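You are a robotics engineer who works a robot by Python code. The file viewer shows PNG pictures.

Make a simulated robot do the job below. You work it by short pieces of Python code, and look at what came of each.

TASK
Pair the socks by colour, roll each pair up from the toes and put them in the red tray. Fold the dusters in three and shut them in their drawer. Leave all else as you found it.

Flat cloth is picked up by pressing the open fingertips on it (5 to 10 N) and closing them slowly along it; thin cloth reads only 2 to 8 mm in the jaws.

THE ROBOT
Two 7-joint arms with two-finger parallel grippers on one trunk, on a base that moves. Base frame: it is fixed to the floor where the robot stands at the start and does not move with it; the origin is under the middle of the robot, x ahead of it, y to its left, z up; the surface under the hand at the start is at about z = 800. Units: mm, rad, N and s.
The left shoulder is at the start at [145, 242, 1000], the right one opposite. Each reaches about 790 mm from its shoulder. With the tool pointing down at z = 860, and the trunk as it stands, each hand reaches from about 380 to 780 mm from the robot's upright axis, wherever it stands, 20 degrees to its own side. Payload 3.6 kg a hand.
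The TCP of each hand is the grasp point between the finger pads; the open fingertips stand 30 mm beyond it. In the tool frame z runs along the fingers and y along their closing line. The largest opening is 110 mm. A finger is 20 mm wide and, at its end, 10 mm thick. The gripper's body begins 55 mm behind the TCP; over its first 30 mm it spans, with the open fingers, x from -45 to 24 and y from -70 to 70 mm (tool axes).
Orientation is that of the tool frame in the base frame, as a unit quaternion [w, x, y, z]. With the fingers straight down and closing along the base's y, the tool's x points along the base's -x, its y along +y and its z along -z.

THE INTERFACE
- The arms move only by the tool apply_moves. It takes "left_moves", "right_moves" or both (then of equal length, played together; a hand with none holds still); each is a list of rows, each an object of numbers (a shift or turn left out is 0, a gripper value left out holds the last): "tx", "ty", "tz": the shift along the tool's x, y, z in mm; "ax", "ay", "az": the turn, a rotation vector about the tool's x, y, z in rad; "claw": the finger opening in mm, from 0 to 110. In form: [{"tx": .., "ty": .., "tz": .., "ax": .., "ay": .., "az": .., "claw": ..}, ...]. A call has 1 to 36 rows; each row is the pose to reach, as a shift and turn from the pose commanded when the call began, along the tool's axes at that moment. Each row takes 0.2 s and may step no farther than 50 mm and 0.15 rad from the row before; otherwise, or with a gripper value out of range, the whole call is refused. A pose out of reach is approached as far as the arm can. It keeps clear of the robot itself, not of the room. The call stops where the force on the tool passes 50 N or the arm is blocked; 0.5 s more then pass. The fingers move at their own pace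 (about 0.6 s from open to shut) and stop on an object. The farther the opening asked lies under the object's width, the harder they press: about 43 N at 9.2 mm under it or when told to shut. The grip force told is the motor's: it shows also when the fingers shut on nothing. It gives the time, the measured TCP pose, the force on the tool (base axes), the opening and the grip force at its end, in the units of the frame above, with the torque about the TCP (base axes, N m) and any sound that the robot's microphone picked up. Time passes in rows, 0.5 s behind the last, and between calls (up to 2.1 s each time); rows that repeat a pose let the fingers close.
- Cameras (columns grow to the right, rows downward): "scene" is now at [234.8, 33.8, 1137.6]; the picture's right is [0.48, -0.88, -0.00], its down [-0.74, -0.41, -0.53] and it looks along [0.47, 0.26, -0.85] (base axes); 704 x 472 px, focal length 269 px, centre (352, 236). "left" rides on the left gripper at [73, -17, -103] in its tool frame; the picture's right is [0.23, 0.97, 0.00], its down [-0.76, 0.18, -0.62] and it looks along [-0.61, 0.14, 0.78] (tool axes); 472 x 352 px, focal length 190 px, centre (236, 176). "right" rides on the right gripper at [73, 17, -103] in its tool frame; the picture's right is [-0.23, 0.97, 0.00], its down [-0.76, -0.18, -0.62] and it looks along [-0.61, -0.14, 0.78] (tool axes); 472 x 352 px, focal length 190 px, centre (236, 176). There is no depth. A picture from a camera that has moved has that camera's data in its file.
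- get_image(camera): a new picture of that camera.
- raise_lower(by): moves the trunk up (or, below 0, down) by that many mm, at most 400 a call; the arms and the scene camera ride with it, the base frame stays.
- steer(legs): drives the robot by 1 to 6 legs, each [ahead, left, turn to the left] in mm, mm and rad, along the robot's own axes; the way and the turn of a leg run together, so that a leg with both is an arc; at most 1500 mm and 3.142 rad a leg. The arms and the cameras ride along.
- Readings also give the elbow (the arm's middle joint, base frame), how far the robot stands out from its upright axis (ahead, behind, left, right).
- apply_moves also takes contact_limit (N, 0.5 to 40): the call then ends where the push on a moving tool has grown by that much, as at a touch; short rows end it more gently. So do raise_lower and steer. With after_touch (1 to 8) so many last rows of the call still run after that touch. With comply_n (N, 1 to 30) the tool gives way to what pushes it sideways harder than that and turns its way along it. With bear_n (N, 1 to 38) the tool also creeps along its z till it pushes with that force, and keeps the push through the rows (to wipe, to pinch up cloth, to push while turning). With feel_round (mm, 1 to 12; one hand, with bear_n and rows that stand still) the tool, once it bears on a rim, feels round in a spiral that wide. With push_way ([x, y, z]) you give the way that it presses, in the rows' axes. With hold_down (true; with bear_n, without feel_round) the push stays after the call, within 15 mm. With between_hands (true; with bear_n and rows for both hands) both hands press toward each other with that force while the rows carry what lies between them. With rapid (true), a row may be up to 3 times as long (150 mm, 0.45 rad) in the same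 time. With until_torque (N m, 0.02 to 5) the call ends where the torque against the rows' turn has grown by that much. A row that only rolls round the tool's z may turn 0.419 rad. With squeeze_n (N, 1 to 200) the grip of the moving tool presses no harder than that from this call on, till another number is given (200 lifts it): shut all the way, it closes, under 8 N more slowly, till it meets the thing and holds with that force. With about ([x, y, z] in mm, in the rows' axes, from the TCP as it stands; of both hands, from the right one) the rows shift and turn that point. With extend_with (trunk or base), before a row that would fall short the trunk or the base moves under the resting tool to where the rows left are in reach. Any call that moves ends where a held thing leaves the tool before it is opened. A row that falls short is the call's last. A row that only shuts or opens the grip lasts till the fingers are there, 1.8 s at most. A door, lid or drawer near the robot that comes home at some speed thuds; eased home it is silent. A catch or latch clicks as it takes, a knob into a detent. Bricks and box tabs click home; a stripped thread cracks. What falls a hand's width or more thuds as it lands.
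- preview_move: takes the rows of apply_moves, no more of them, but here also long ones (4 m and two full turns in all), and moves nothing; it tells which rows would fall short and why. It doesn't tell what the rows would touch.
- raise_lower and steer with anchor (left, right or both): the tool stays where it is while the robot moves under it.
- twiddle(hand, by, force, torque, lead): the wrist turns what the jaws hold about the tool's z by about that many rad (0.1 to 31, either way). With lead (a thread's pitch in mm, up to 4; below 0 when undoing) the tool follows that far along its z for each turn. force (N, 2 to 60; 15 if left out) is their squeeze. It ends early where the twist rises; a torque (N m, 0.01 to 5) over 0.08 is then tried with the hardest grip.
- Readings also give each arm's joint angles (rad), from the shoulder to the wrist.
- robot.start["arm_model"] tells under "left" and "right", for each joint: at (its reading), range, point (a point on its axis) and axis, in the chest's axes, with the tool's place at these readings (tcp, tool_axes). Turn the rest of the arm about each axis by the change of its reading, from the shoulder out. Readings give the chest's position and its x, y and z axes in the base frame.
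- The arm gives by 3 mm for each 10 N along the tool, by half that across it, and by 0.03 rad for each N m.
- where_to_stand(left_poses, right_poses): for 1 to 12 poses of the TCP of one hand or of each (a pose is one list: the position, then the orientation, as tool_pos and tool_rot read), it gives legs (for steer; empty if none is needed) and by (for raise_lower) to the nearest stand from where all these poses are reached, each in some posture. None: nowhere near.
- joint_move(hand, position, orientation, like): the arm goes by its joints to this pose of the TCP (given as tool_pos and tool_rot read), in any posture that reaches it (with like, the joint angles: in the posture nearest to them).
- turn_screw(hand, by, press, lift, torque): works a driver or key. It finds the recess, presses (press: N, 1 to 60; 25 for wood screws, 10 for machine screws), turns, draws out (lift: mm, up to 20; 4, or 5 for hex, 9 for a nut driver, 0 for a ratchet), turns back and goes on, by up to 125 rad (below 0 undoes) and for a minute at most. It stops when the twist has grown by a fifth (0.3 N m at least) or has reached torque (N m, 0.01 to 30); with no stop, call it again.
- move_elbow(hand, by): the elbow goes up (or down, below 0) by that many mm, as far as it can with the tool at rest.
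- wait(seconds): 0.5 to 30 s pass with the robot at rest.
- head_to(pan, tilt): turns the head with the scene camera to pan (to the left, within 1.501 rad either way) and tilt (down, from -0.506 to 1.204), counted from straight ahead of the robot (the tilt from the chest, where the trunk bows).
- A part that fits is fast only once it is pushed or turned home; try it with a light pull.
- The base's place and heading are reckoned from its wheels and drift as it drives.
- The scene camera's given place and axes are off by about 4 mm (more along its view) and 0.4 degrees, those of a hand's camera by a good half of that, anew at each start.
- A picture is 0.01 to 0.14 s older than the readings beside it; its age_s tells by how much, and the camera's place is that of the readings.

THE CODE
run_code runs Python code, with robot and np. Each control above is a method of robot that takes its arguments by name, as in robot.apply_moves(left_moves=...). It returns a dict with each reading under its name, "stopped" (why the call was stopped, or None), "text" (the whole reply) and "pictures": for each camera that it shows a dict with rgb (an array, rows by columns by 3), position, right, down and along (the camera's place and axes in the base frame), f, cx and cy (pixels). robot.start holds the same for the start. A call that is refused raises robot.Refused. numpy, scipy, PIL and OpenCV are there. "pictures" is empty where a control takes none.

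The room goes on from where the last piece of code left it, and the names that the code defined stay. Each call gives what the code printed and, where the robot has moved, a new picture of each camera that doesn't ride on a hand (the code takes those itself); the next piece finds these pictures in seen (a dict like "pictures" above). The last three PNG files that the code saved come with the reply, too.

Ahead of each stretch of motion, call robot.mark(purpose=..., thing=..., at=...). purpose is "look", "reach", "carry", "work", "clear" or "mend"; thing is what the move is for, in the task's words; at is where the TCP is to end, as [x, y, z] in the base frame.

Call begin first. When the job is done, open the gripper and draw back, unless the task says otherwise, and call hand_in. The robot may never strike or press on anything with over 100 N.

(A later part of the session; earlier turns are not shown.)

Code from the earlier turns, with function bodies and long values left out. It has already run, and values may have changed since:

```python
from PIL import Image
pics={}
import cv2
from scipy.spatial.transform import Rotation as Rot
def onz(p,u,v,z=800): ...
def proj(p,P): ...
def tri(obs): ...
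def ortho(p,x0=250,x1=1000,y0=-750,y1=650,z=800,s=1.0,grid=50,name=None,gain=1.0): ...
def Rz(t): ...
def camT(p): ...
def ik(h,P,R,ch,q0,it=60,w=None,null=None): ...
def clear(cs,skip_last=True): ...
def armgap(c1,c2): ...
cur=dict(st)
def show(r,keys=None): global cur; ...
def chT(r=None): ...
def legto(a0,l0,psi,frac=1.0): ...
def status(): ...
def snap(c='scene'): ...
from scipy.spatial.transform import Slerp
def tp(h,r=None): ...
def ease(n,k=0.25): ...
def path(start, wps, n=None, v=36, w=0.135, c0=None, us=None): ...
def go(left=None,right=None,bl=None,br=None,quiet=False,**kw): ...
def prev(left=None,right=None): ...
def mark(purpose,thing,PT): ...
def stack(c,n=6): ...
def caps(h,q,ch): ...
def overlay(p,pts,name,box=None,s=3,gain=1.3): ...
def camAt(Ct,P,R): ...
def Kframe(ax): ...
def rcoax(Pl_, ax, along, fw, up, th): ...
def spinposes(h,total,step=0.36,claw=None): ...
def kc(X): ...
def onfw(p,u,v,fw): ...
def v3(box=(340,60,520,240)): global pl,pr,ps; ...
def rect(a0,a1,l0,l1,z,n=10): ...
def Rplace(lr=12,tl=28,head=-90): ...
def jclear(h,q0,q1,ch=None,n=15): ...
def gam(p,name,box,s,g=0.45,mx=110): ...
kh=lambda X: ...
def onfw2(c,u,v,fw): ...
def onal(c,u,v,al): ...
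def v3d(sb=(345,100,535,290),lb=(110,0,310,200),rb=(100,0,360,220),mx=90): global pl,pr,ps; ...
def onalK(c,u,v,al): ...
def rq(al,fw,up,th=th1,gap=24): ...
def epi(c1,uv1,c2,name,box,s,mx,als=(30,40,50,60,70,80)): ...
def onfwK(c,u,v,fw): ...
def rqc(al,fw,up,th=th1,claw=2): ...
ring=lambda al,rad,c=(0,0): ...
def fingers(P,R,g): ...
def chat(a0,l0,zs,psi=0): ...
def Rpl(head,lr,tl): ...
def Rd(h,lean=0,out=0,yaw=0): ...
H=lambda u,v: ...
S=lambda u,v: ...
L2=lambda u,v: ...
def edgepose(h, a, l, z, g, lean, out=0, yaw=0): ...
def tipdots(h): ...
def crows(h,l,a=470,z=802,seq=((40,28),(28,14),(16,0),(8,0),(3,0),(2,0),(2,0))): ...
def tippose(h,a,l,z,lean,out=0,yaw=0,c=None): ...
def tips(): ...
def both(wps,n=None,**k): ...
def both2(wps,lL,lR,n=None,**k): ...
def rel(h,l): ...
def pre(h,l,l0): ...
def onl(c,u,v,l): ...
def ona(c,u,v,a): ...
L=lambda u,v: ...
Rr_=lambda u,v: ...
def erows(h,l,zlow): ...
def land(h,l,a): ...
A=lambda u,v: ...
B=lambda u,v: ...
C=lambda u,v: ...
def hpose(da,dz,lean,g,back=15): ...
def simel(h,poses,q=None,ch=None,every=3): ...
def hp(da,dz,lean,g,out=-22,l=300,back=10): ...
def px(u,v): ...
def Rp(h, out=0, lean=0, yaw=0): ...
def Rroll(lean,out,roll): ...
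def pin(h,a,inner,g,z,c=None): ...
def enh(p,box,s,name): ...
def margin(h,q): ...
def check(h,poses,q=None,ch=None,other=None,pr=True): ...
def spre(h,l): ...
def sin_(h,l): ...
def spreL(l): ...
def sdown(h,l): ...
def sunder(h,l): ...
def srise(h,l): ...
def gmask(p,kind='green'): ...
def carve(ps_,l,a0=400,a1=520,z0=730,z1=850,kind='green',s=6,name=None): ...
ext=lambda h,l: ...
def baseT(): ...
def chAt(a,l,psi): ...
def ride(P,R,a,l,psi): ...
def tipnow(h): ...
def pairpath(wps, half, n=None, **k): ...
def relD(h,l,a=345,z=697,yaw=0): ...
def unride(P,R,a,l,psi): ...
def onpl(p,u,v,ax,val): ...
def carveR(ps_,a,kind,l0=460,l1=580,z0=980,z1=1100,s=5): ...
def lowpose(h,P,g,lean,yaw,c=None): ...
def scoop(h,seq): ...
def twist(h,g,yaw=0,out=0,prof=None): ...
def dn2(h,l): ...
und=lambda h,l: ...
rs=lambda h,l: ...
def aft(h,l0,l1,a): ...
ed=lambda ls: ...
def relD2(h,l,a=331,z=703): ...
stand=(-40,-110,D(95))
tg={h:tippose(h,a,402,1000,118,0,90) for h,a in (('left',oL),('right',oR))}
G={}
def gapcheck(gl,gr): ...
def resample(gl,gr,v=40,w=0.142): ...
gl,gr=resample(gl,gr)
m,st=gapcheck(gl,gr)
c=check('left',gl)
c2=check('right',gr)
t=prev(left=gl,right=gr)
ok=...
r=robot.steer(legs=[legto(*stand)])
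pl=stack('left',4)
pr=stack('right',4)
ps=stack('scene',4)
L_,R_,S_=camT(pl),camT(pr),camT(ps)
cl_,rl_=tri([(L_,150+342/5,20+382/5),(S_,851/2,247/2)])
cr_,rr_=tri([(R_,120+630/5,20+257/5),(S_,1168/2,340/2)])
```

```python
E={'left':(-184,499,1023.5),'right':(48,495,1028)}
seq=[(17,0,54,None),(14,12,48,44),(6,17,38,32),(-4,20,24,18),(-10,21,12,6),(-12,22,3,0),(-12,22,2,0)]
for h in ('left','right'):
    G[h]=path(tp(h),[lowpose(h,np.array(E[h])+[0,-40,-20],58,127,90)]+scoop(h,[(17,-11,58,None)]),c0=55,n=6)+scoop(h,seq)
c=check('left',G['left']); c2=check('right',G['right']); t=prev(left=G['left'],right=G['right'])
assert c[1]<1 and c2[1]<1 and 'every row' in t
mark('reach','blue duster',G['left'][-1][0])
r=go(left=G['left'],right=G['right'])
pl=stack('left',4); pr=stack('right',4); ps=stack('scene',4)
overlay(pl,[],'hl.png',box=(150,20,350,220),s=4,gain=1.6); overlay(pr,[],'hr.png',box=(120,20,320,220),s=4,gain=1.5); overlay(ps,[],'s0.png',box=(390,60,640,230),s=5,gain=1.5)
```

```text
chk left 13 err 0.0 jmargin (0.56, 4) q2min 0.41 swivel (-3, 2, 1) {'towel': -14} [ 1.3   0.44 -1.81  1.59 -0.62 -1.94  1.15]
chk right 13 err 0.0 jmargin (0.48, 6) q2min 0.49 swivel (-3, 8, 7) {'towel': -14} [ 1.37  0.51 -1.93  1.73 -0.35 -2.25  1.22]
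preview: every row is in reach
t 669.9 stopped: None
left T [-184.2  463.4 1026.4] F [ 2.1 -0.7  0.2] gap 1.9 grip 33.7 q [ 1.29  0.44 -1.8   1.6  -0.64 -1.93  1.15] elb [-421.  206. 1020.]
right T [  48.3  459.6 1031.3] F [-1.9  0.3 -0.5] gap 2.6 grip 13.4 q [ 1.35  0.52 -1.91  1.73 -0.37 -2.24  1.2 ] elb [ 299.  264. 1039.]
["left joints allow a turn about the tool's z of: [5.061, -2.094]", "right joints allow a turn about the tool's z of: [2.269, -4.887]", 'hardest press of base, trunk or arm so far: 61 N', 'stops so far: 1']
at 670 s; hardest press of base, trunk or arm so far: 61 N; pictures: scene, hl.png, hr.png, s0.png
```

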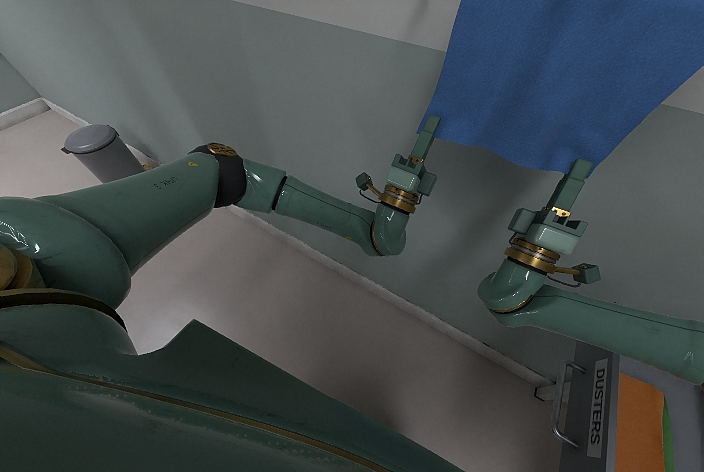

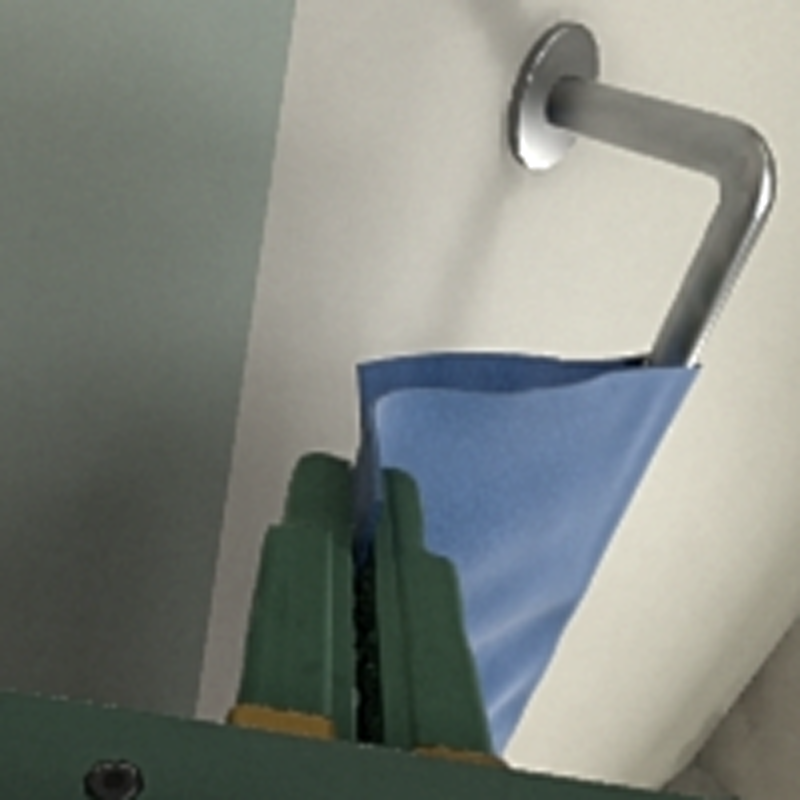

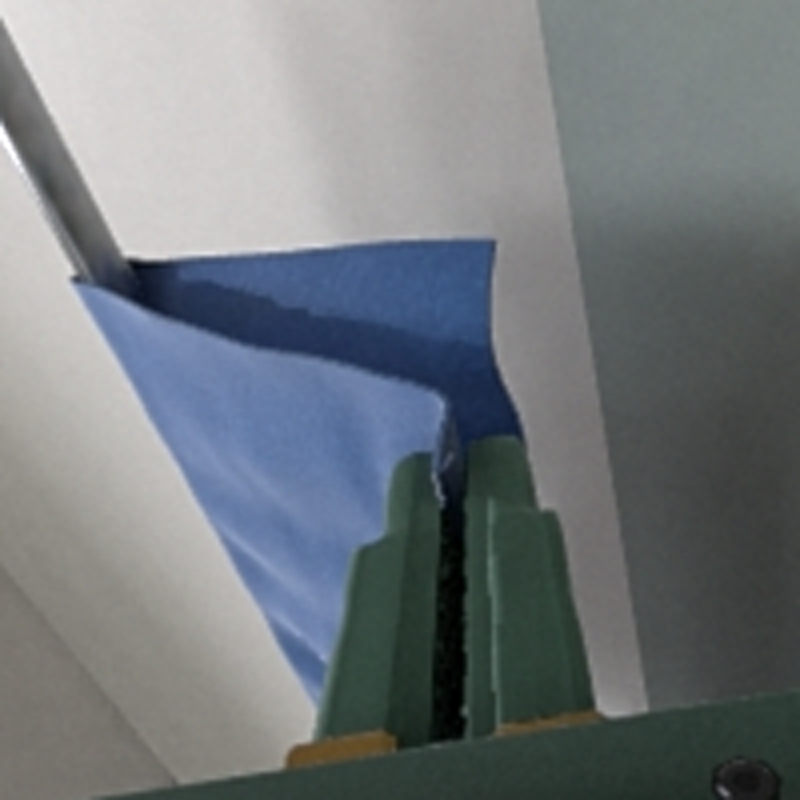

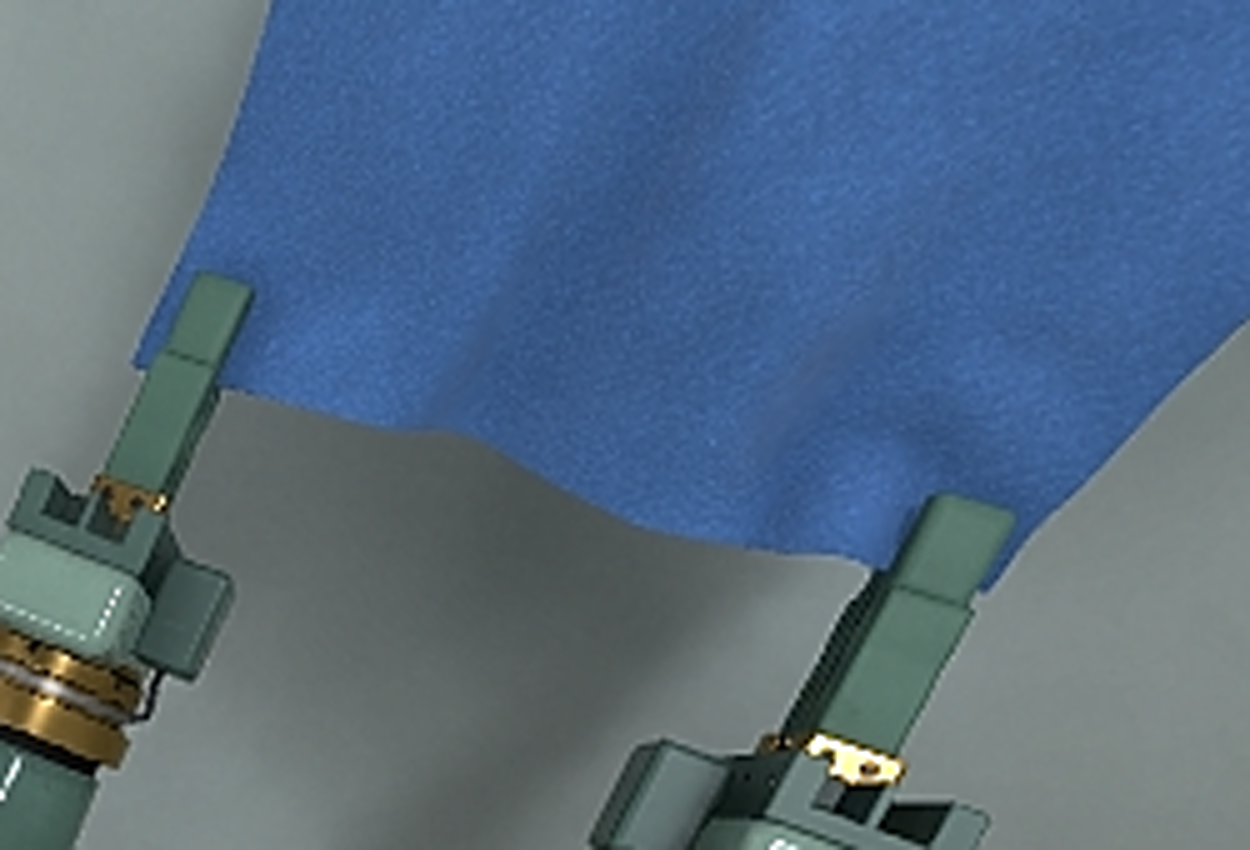

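```python
wps=[(-68,469,1077,105,90,117),(-68,452,1128,66,90,118),(-69,418,1175,38,90,119),(-73,345,1198,27,92,120),(-78,278,1198,24,94,120)]
gl0,gr0=pairpath(wps,120,n=26)
for yaw,out in [(0,0),(-8,-6),(-15,-10),(8,6)]:
    print(yaw,out,end=' '); check('left',twist('left',gl0,yaw,out,prof=[0,1,0.8,0]))
for yaw,out in [(0,0),(8,-6),(15,-10),(22,-16)]:
    print(yaw,out,end=' '); check('right',twist('right',gr0,yaw,out,prof=[0,1,0.8,0]))
```

```text
0 0 chk left 26 err 0.0 jmargin (0.16, 5) q2min 0.46 swivel (-12, 9, 9) {'towel': -13, 'rail': 54} [ 2.37  0.63 -1.33  2.12  2.71 -2.23  0.76]
-8 -6 chk left 26 err 0.0 jmargin (0.15, 1) q2min 0.47 swivel (2, 34, 34) {'towel': -13, 'rail': 53} [ 2.82  0.62 -1.83  2.12  2.62 -1.71  0.33]
-15 -10 chk left 26 err 0.0 jmargin (0.03, 1) q2min 0.48 swivel (3, 49, 40) {'towel': -13, 'rail': 53} [ 2.93  0.59 -1.96  2.12  2.63 -1.6   0.22]
8 6 chk left 26 err 270.7 jmargin (0.02, 4) q2min 0.08 swivel (-60, 0, -60) {'towel': -13, 'rail': 32} [ 1.04  0.16 -0.54  2.49  1.41 -2.74  0.41]
0 0 chk right 26 err 0.0 jmargin (0.1, 5) q2min 0.52 swivel (-14, 6, 6) {'towel': -10, 'rail': 54} [ 2.3   0.59 -1.25  2.11  2.76 -2.35  0.9 ]
8 -6 chk right 26 err 0.0 jmargin (0.1, 4) q2min 0.53 swivel (7, 31, 31) {'towel': -10, 'rail': 53} [ 2.76  0.61 -1.75  2.11  2.63 -1.79  0.43]
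15 -10 chk right 26 err 0.0 jmargin (0.03, 1) q2min 0.54 swivel (8, 43, 41) {'towel': -10, 'rail': 53} [ 2.92  0.58 -1.94  2.11  2.64 -1.61  0.27]
22 -16 chk right 26 err 0.0 jmargin (0.02, 1) q2min 0.55 swivel (10, 41, 41) {'towel': -10, 'rail': 53} [ 2.92  0.58 -1.93  2.11  2.64 -1.62  0.28]
at 670 s; hardest press of base, trunk or arm so far: 61 N; pictures: none, as the robot has not moved
```

```python
gl=twist('left',gl0,-3,-2,prof=[0,1,0.8,0]); gr=twist('right',gr0,3.5,-2.5,prof=[0,1,0.8,0])
m,st=gapcheck(gl,gr); c=check('left',gl); c2=check('right',gr); t=prev(left=gl,right=gr)
assert st<0.149 and c[1]<1 and c2[1]<1 and min(c[3],c2[3])>0 and 'every row' in t
mark('carry','blue duster',gl[-1][0])
r=go(left=gl,right=gr,squeeze_n=20); status()
for _ in range(3): snap('left')
pl=snap('left'); pr=snap('right')
overlay(pl,[],'hl.png',s=2,gain=1.5); overlay(pr,[],'hr.png',s=2,gain=1.4)
```

```text
armgap 115 max turn 0.106
chk left 26 err 0.0 jmargin (0.21, 5) q2min 0.47 swivel (-2, 17, 17) {'towel': -13, 'rail': 54} [ 2.51  0.65 -1.49  2.12  2.65 -2.05  0.61]
chk right 26 err 0.0 jmargin (0.13, 4) q2min 0.52 swivel (-1, 16, 16) {'towel': -10, 'rail': 54} [ 2.48  0.62 -1.45  2.11  2.67 -2.1   0.69]
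preview: every row is in reach
t 675.9 stopped: None
left T [-195.8  257.1 1224.7] F [ 0.5  0.3 -0.1] gap 1.9 grip 21.2 q [ 2.54  0.64 -1.52  2.12  2.65 -2.02  0.6 ] elb [-470.  127. 1348.]
right T [  43.7  273.9 1225. ] F [-0.8  1.5 -0.6] gap 2.4 grip 22.7 q [ 2.52  0.63 -1.48  2.12  2.66 -2.05  0.65] elb [ 335.  198. 1346.]
["left joints allow a turn about the tool's z of: [4.014, -2.793]", "right joints allow a turn about the tool's z of: [2.618, -4.014]", 'hardest press of base, trunk or arm so far: 61 N', 'stops so far: 1']
left swivel 19 {'shelf': 896, 'tray': 898, 'brL': 1011, 'brR': 1062, 'wallL': 301, 'wallB': 1124, 'table': 777, 'towel': 195, 'rail': 195, 'drawer': 617, 'handle': 637, 'dsideR': 631, 'dsideL': 663}
right swivel 18 {'shelf': 407, 'tray': 395, 'brL': 520, 'brR': 589, 'wallL': 285, 'wallB': 596, 'table': 392, 'towel': 180, 'rail': 180, 'drawer': 338, 'handle': 445, 'dsideR': 346, 'dsideL': 522}
gap 120 base [ -48. -108.    0.] 1.656
at 677 s; hardest press of base, trunk or arm so far: 61 N; pictures: scene, hl.png, hr.png
```

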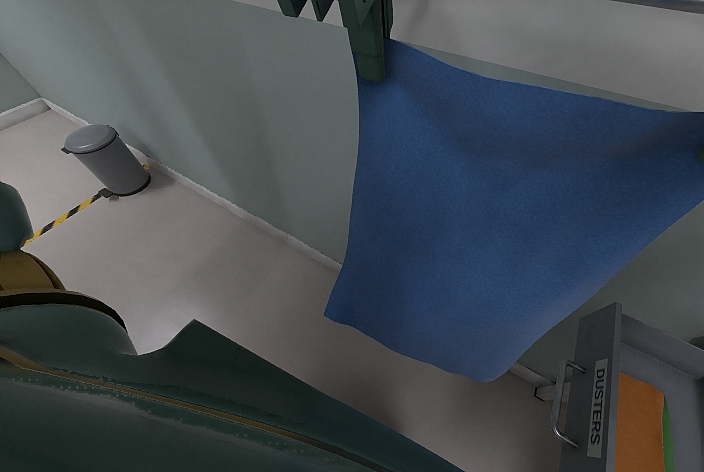

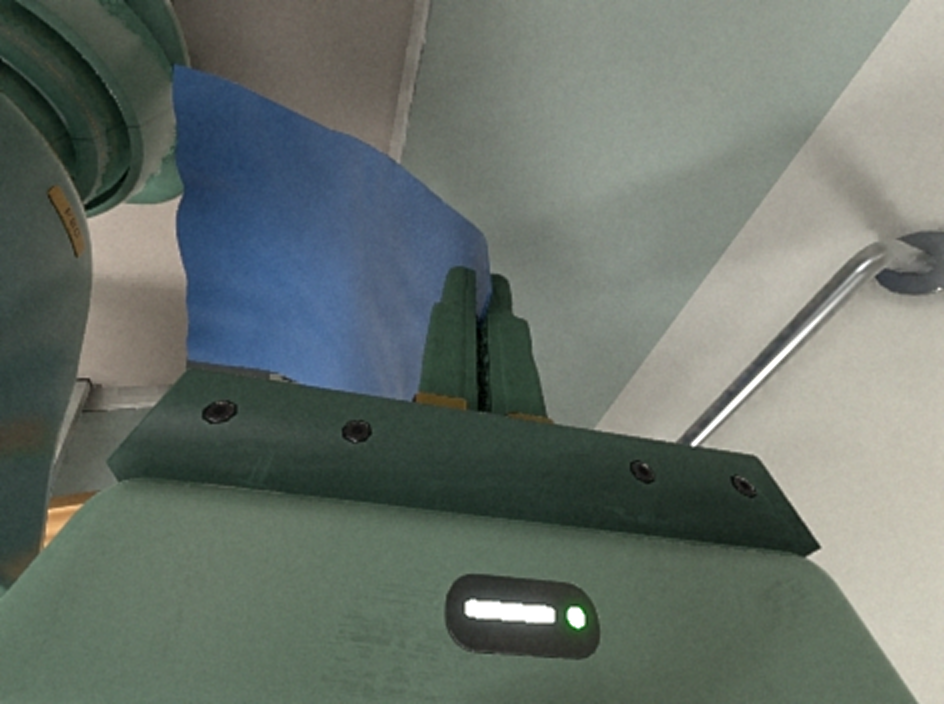

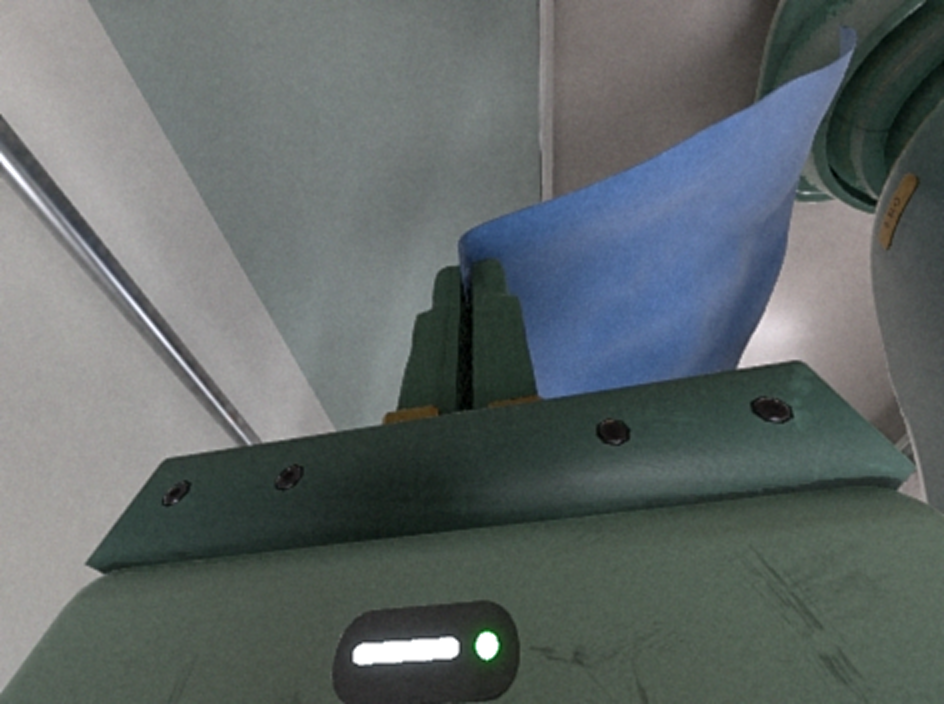

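```python
home=(58,-70,0.0); leg=legto(*home); print(leg)
ok=True
for f in (0.25,0.5,0.75,1):
    a0,l0,p0=baseT(); t_=leg[2]*f; V=np.array([[np.sin(t_),-(1-np.cos(t_))],[1-np.cos(t_),np.sin(t_)]])/t_
    d=Rz(p0)[:2,:2]@(V@np.array(leg[:2])*f); chx=chAt(a0+d[0],l0+d[1],p0+t_)
    cl=[clear(caps(h,np.array(cur[h+'_joint angles']),chx)) for h in ('left','right')]
    print(f,(np.array([a0,l0])+d).round(),[{k:v for k,v in c_.items() if v<100} for c_ in cl]); ok&=min(min(c_.values()) for c_ in cl)>20
assert ok
mark('carry','blue duster',ride(*tp('left'),*home)[0])
r=robot.steer(legs=[leg]); show(r); status()
print(tipnow('left').round(1),tipnow('right').round(1))
for _ in range(8): snap('left')
pl=snap('left'); pr=snap('right'); ps=snap('scene')
ref=[[476,100,802],[476,150,802],[476,-290,802],[476,-250,802],[476,-330,802]]
overlay(pl,ref,'hl.png',box=(130,0,290,200),s=5,gain=1.5); overlay(pr,ref,'hr.png',box=(200,0,360,200),s=5,gain=1.4); overlay(ps,ref,'s0.png',box=(320,220,590,370),s=5,gain=1.5)
```

```text
[111.54681966766138, -58.72834592857063, -1.6560000000000001]
0.25 [-30. -82.] [{}, {}]
0.5 [ -3. -66.] [{'towel': 69, 'rail': 69}, {}]
0.75 [ 28. -61.] [{'towel': 62, 'rail': 62}, {}]
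1 [ 58. -70.] [{}, {}]
t 681.4 stopped: None
left T [ 432.2   66.1 1224.6] F [ 0.4 -0.8 -0.3] gap 1.9 grip 21.5 q [ 2.54  0.64 -1.52  2.12  2.65 -2.02  0.6 ] elb [ 314.  346. 1348.]
right T [ 438.4 -173.4 1224.4] F [ 0.9  0.6 -0.6] gap 2.4 grip 22.6 q [ 2.52  0.63 -1.49  2.12  2.66 -2.05  0.65] elb [ 349. -459. 1347.]
['hardest press of base, trunk or arm so far: 61 N', 'stops so far: 1']
left swivel 19 {'shelf': 305, 'tray': 306, 'brL': 465, 'brR': 458, 'wallL': 193, 'wallB': 518, 'table': 429, 'towel': 109, 'rail': 109, 'drawer': 340, 'handle': 397, 'dsideR': 350, 'dsideL': 459}
right swivel 18 {'shelf': 299, 'tray': 304, 'brL': 604, 'brR': 411, 'wallL': 714, 'wallB': 512, 'table': 417, 'towel': 596, 'rail': 596, 'drawer': 503, 'handle': 642, 'dsideR': 503, 'dsideL': 789}
gap 119 base [ 60. -68.   0.] 0.037
[ 444.5   66.6 1197.2] [ 450.6 -173.1 1197. ]
at 682 s; hardest press of base, trunk or arm so far: 61 N; pictures: scene, hl.png, hr.png, s0.png
```

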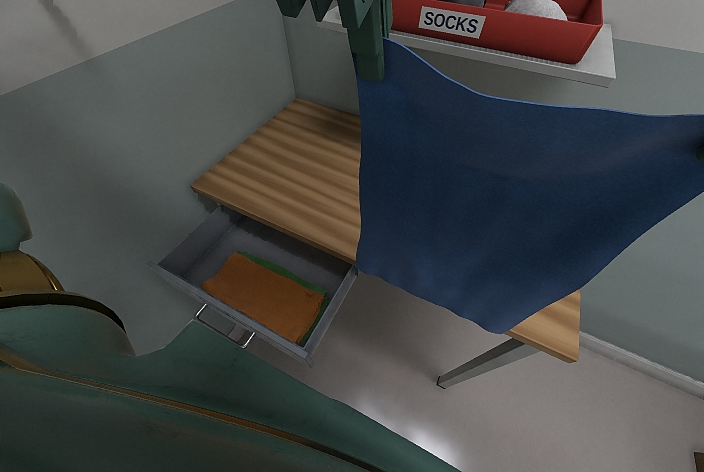

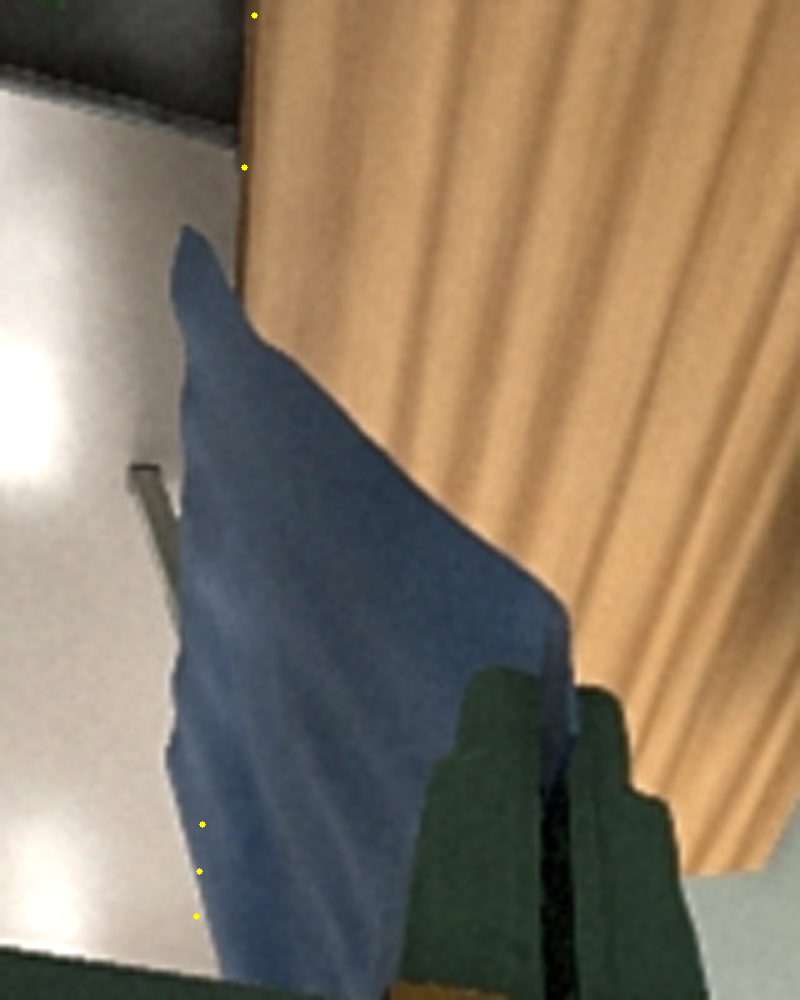

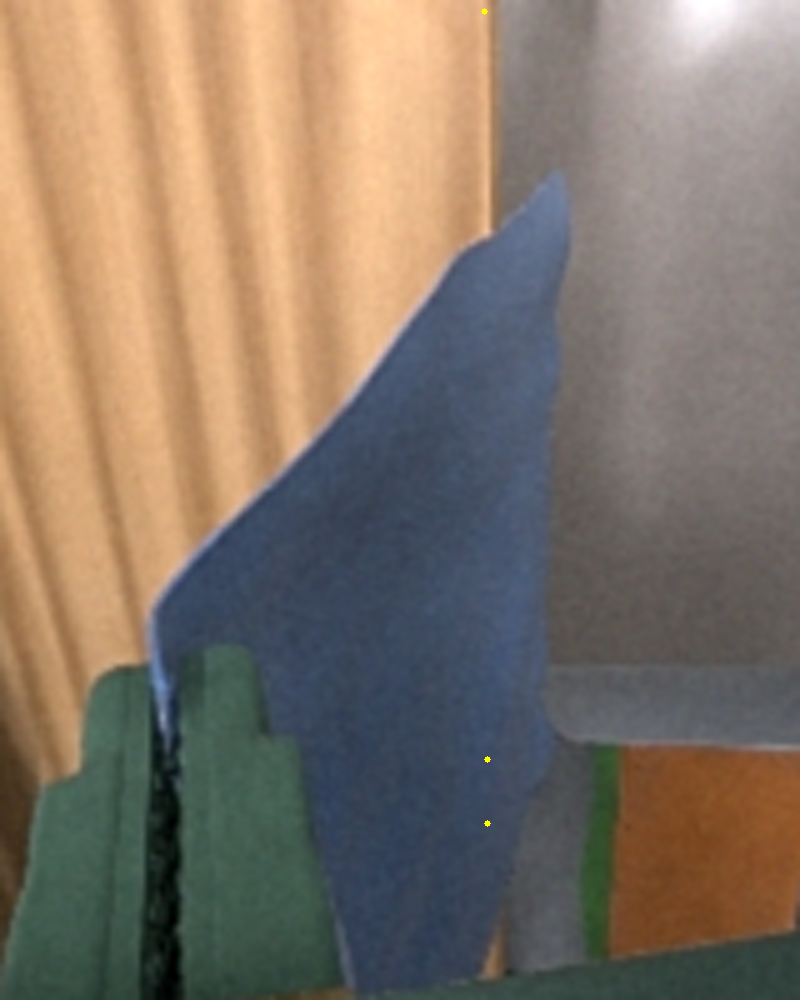

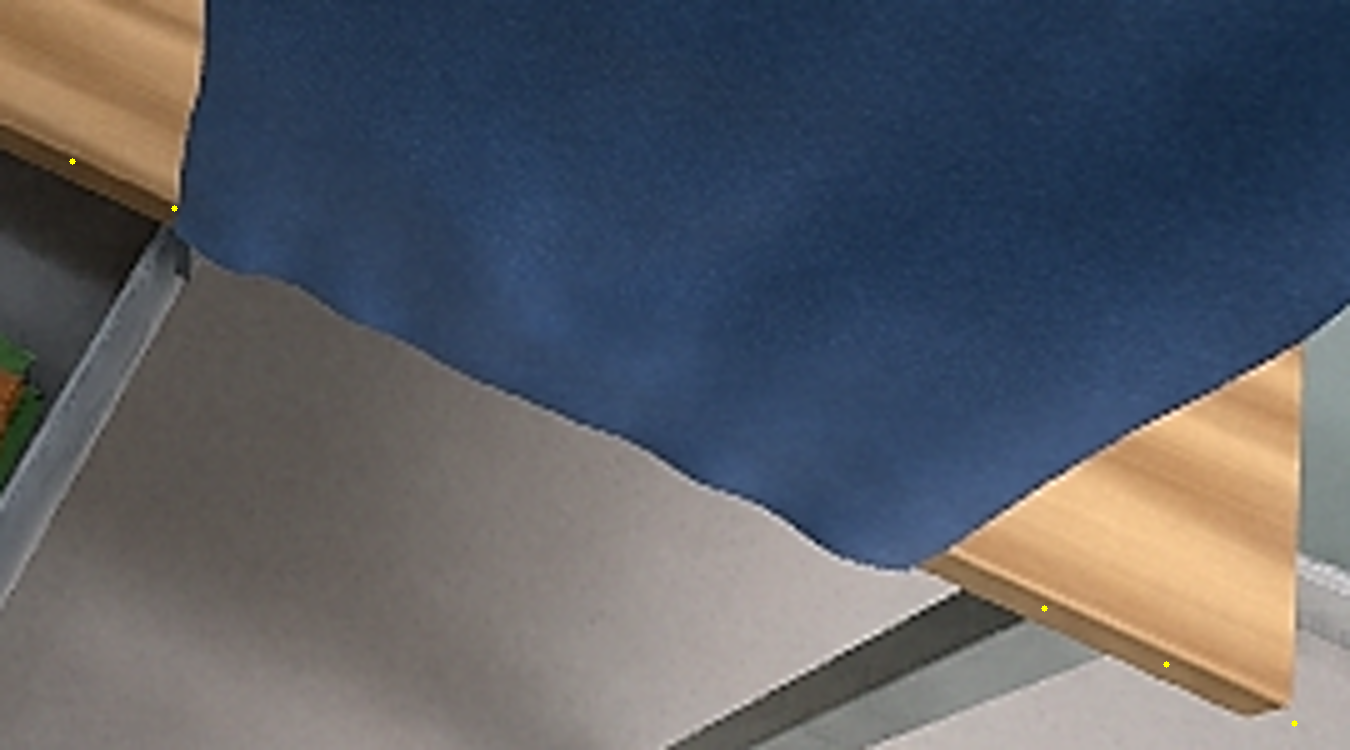

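```python
import inspect
status(); print(tipnow('left'),tipnow('right'))
S=snap();L=snap('left');R_=snap('right')
Image.fromarray(S['rgb']).resize((1408,944)).save('s.png')
Image.fromarray(np.hstack([L['rgb'],R_['rgb']])).resize((1888,704)).save('h.png')
```

```text
left swivel 19 {'shelf': 305, 'tray': 306, 'brL': 465, 'brR': 458, 'wallL': 193, 'wallB': 518, 'table': 429, 'towel': 109, 'rail': 109, 'drawer': 340, 'handle': 397, 'dsideR': 350, 'dsideL': 459}
right swivel 18 {'shelf': 299, 'tray': 304, 'brL': 604, 'brR': 411, 'wallL': 714, 'wallB': 512, 'table': 417, 'towel': 596, 'rail': 596, 'drawer': 503, 'handle': 642, 'dsideR': 503, 'dsideL': 789}
gap 119 base [ 60. -68.   0.] 0.037
[ 444.4946667    66.56987195 1197.22269985] [ 450.64177976 -173.11405175 1197.01186646]
at 682 s; hardest press of base, trunk or arm so far: 61 N; pictures: s.png, h.png
```

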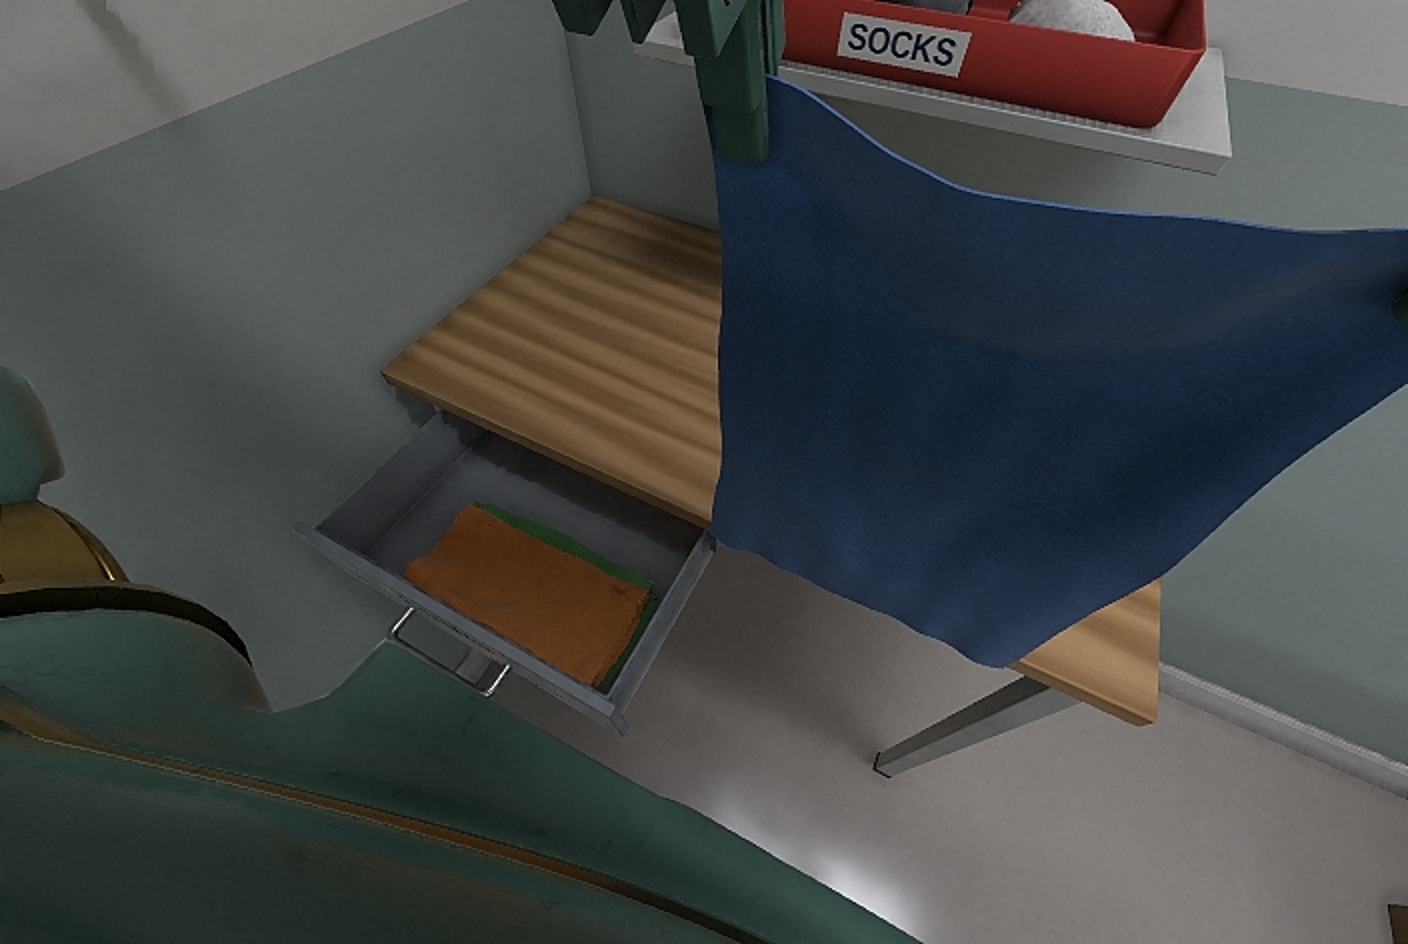

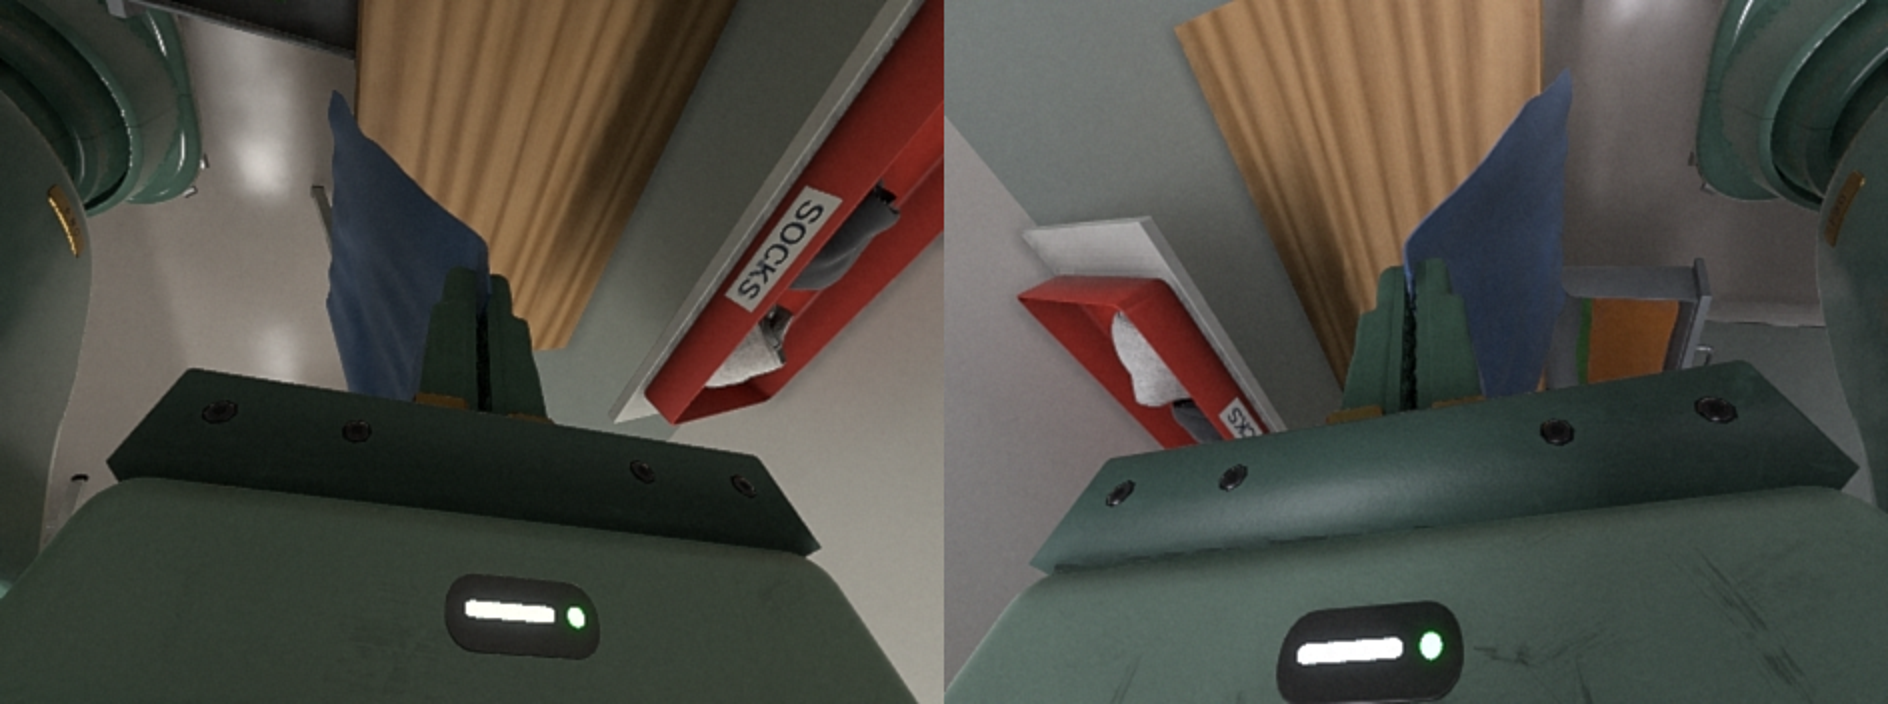

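```python
gl,gr=pairpath([(436,-71,1165,23,0),(440,-71,1112,18,0),(505,-71,1020,20,0),(600,-71,915,35,0),(690,-71,875,46,0),(752,-71,868,50,0)],120,v=34,w=0.12)
cl=check('left',gl); cr=check('right',gr); g=gapcheck(gl,gr); t=prev(gl,gr); print(len(gl))
if cl[1]<1 and cr[1]<1 and cl[3]>-0.1 and cr[3]>-0.1 and 'every row' in t and len(gl)<=36:
    mark('carry','blue duster',gl[-1][0]); go(gl,gr)
    S=snap();L=snap('left');R_=snap('right')
    Image.fromarray(np.hstack([L['rgb'],R_['rgb']])).resize((1888,704)).save('h.png')
    ortho(camT(S),380,860,-330,160,802,2,50,'o.png',1.5)
    status()
```

```text
chk left 20 err 0.0 jmargin (0.23, 5) q2min 0.39 swivel (2, 19, 3) {'table': 70} [ 1.52  0.39 -1.72  1.44  0.82 -1.2   0.19]
chk right 20 err 0.0 jmargin (0.19, 4) q2min 0.52 swivel (1, 18, 2) {'table': 70} [ 1.5   0.52 -1.69  1.55  0.8  -1.25  0.23]
armgap 120 max turn 0.07
preview: every row is in reach
20
t 687.4 stopped: None
left T [728.7  49.8 887.3] F [-0.3 -0.9  0.3] gap 1.9 grip 22.0 q [ 1.52  0.39 -1.71  1.45  0.82 -1.2   0.2 ] elb [ 422.  278. 1085.]
right T [ 729.1 -189.9  887.9] F [ 0.9  0.9 -0.4] gap 2.4 grip 22.4 q [ 1.51  0.52 -1.7   1.55  0.81 -1.25  0.24] elb [ 434. -426. 1086.]
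["left joints allow a turn about the tool's z of: [3.665, -4.014]", "right joints allow a turn about the tool's z of: [4.014, -3.84]", 'hardest press of base, trunk or arm so far: 61 N', 'stops so far: 1']
left swivel 2 {'shelf': 106, 'tray': 126, 'brL': 255, 'brR': 216, 'wallL': 260, 'wallB': 235, 'table': 70, 'towel': 139, 'rail': 174, 'drawer': 273, 'handle': 340, 'dsideR': 178, 'dsideL': 324}
right swivel 2 {'shelf': 106, 'tray': 140, 'brL': 453, 'brR': 147, 'wallL': 730, 'wallB': 235, 'table': 71, 'towel': 638, 'rail': 653, 'drawer': 423, 'handle': 553, 'dsideR': 325, 'dsideL': 673}
gap 119 base [ 60. -68.   0.] 0.039
at 688 s; hardest press of base, trunk or arm so far: 61 N; pictures: scene, h.png, o.png
```

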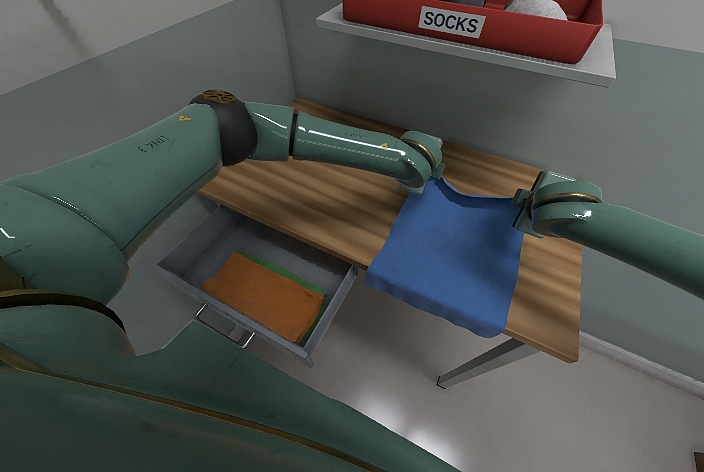

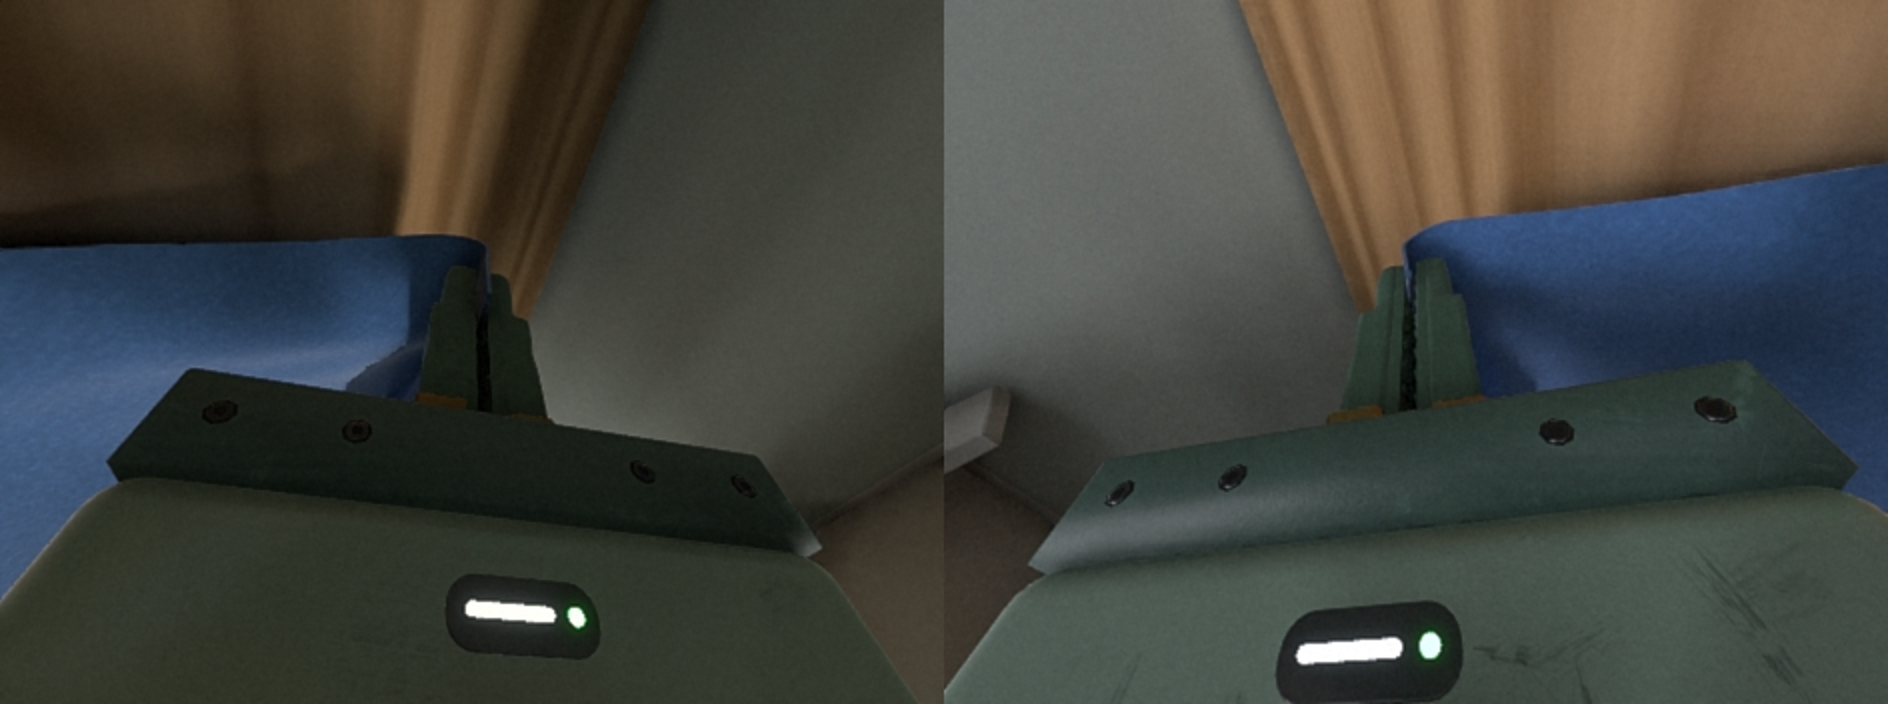

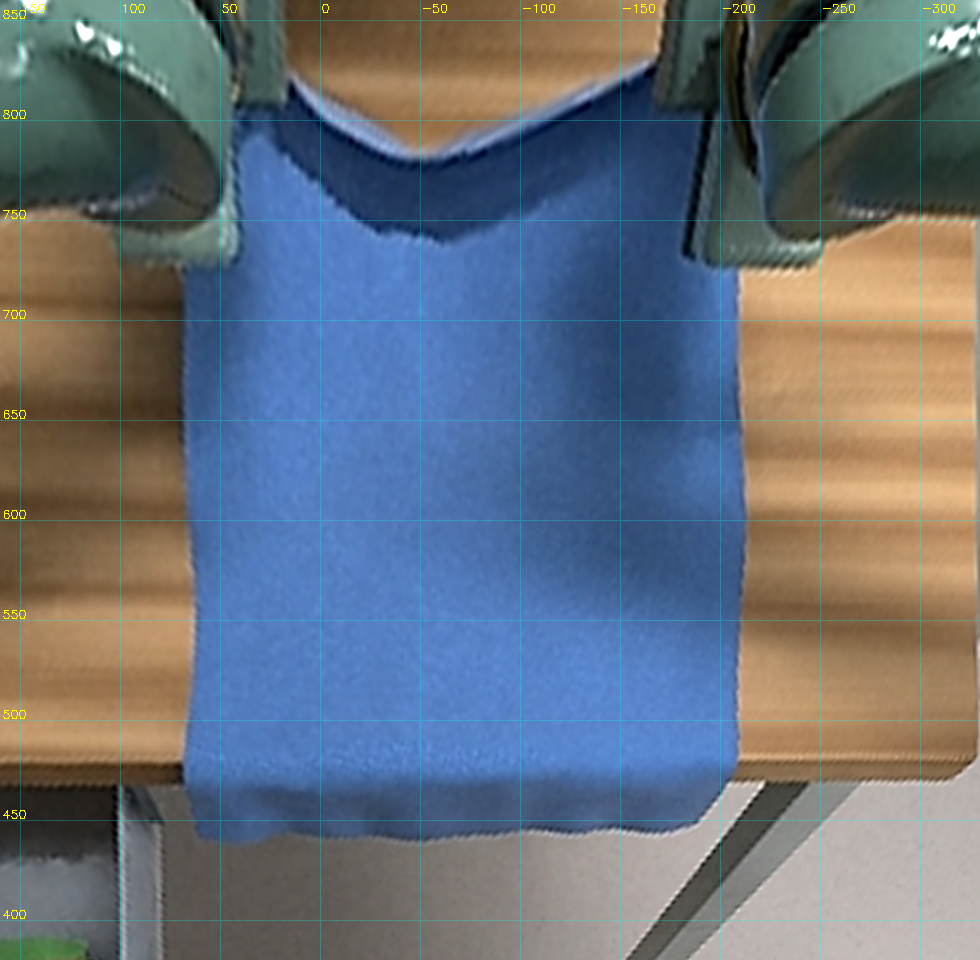

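```python
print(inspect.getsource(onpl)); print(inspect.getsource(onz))
S=stack('scene',4); c=camT(S); print(c['position'])
m=gmask(S,'blue')
# bottom edge in plane a=const
for a in (462,470):
    out=[]
    for l in (55,30,0,-50,-100,-150,-190):
        zs=np.arange(800,700,-0.5); uv,w=proj(c,np.stack([np.full_like(zs,a),np.full_like(zs,l),zs],-1))
        v=cv2.remap(m.astype(np.float32),(uv[:,0]-0.5).astype(np.float32)[None],(uv[:,1]-0.5).astype(np.float32)[None],cv2.INTER_LINEAR)[0]
        out.append(zs[np.argmax(v<0.5)])
    print(a,out)
overlay(S,[],'z.png',(340,160,560,360),5,1.5)
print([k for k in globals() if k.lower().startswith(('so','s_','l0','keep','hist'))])
```

```text
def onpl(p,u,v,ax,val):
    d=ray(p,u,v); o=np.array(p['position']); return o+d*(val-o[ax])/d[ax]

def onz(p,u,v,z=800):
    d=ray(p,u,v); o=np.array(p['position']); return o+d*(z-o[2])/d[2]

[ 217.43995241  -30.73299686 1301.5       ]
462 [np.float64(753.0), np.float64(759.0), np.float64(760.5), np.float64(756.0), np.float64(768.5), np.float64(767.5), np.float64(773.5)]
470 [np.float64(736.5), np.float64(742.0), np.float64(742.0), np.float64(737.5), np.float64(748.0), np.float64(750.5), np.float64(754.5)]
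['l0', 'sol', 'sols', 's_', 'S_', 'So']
at 688 s; hardest press of base, trunk or arm so far: 61 N; pictures: z.png
```

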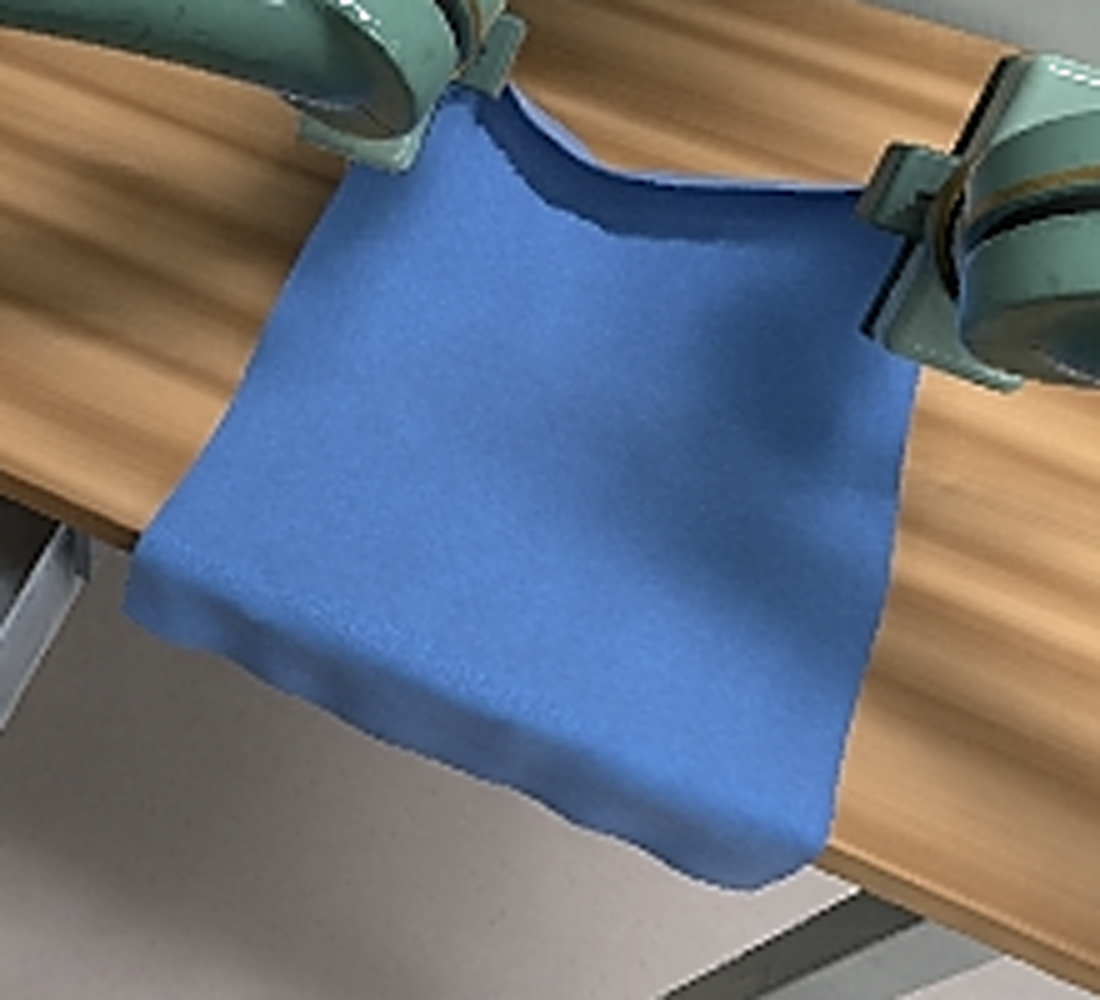

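```python
cand={k:v for k,v in globals().items() if isinstance(v,dict) and 'rgb' in v and np.asarray(v['rgb']).shape[1]==704}
ims=[]
for k,v in cand.items():
    im=cv2.resize(np.asarray(v['rgb']).astype(np.uint8),(264,177)); im=np.ascontiguousarray(im); cv2.putText(im,k,(3,15),0,0.6,(255,255,0),2); ims.append(im)
print(len(ims),list(cand))
while len(ims)%6: ims.append(np.zeros_like(ims[0]))
Image.fromarray(np.vstack([np.hstack(ims[i:i+6]) for i in range(0,len(ims),6)])).save('c.png')
```

```text
20 ['c', 'p', 's0', 's1', 's2', 's3', 'ps', 'c1', 'c3', 'R1', 'cs_', 'S', 'hs', 'cH', 'c4', 'pT', 'S37', 'DR', 'S_', 'So']
at 688 s; hardest press of base, trunk or arm so far: 61 N; pictures: c.png
```

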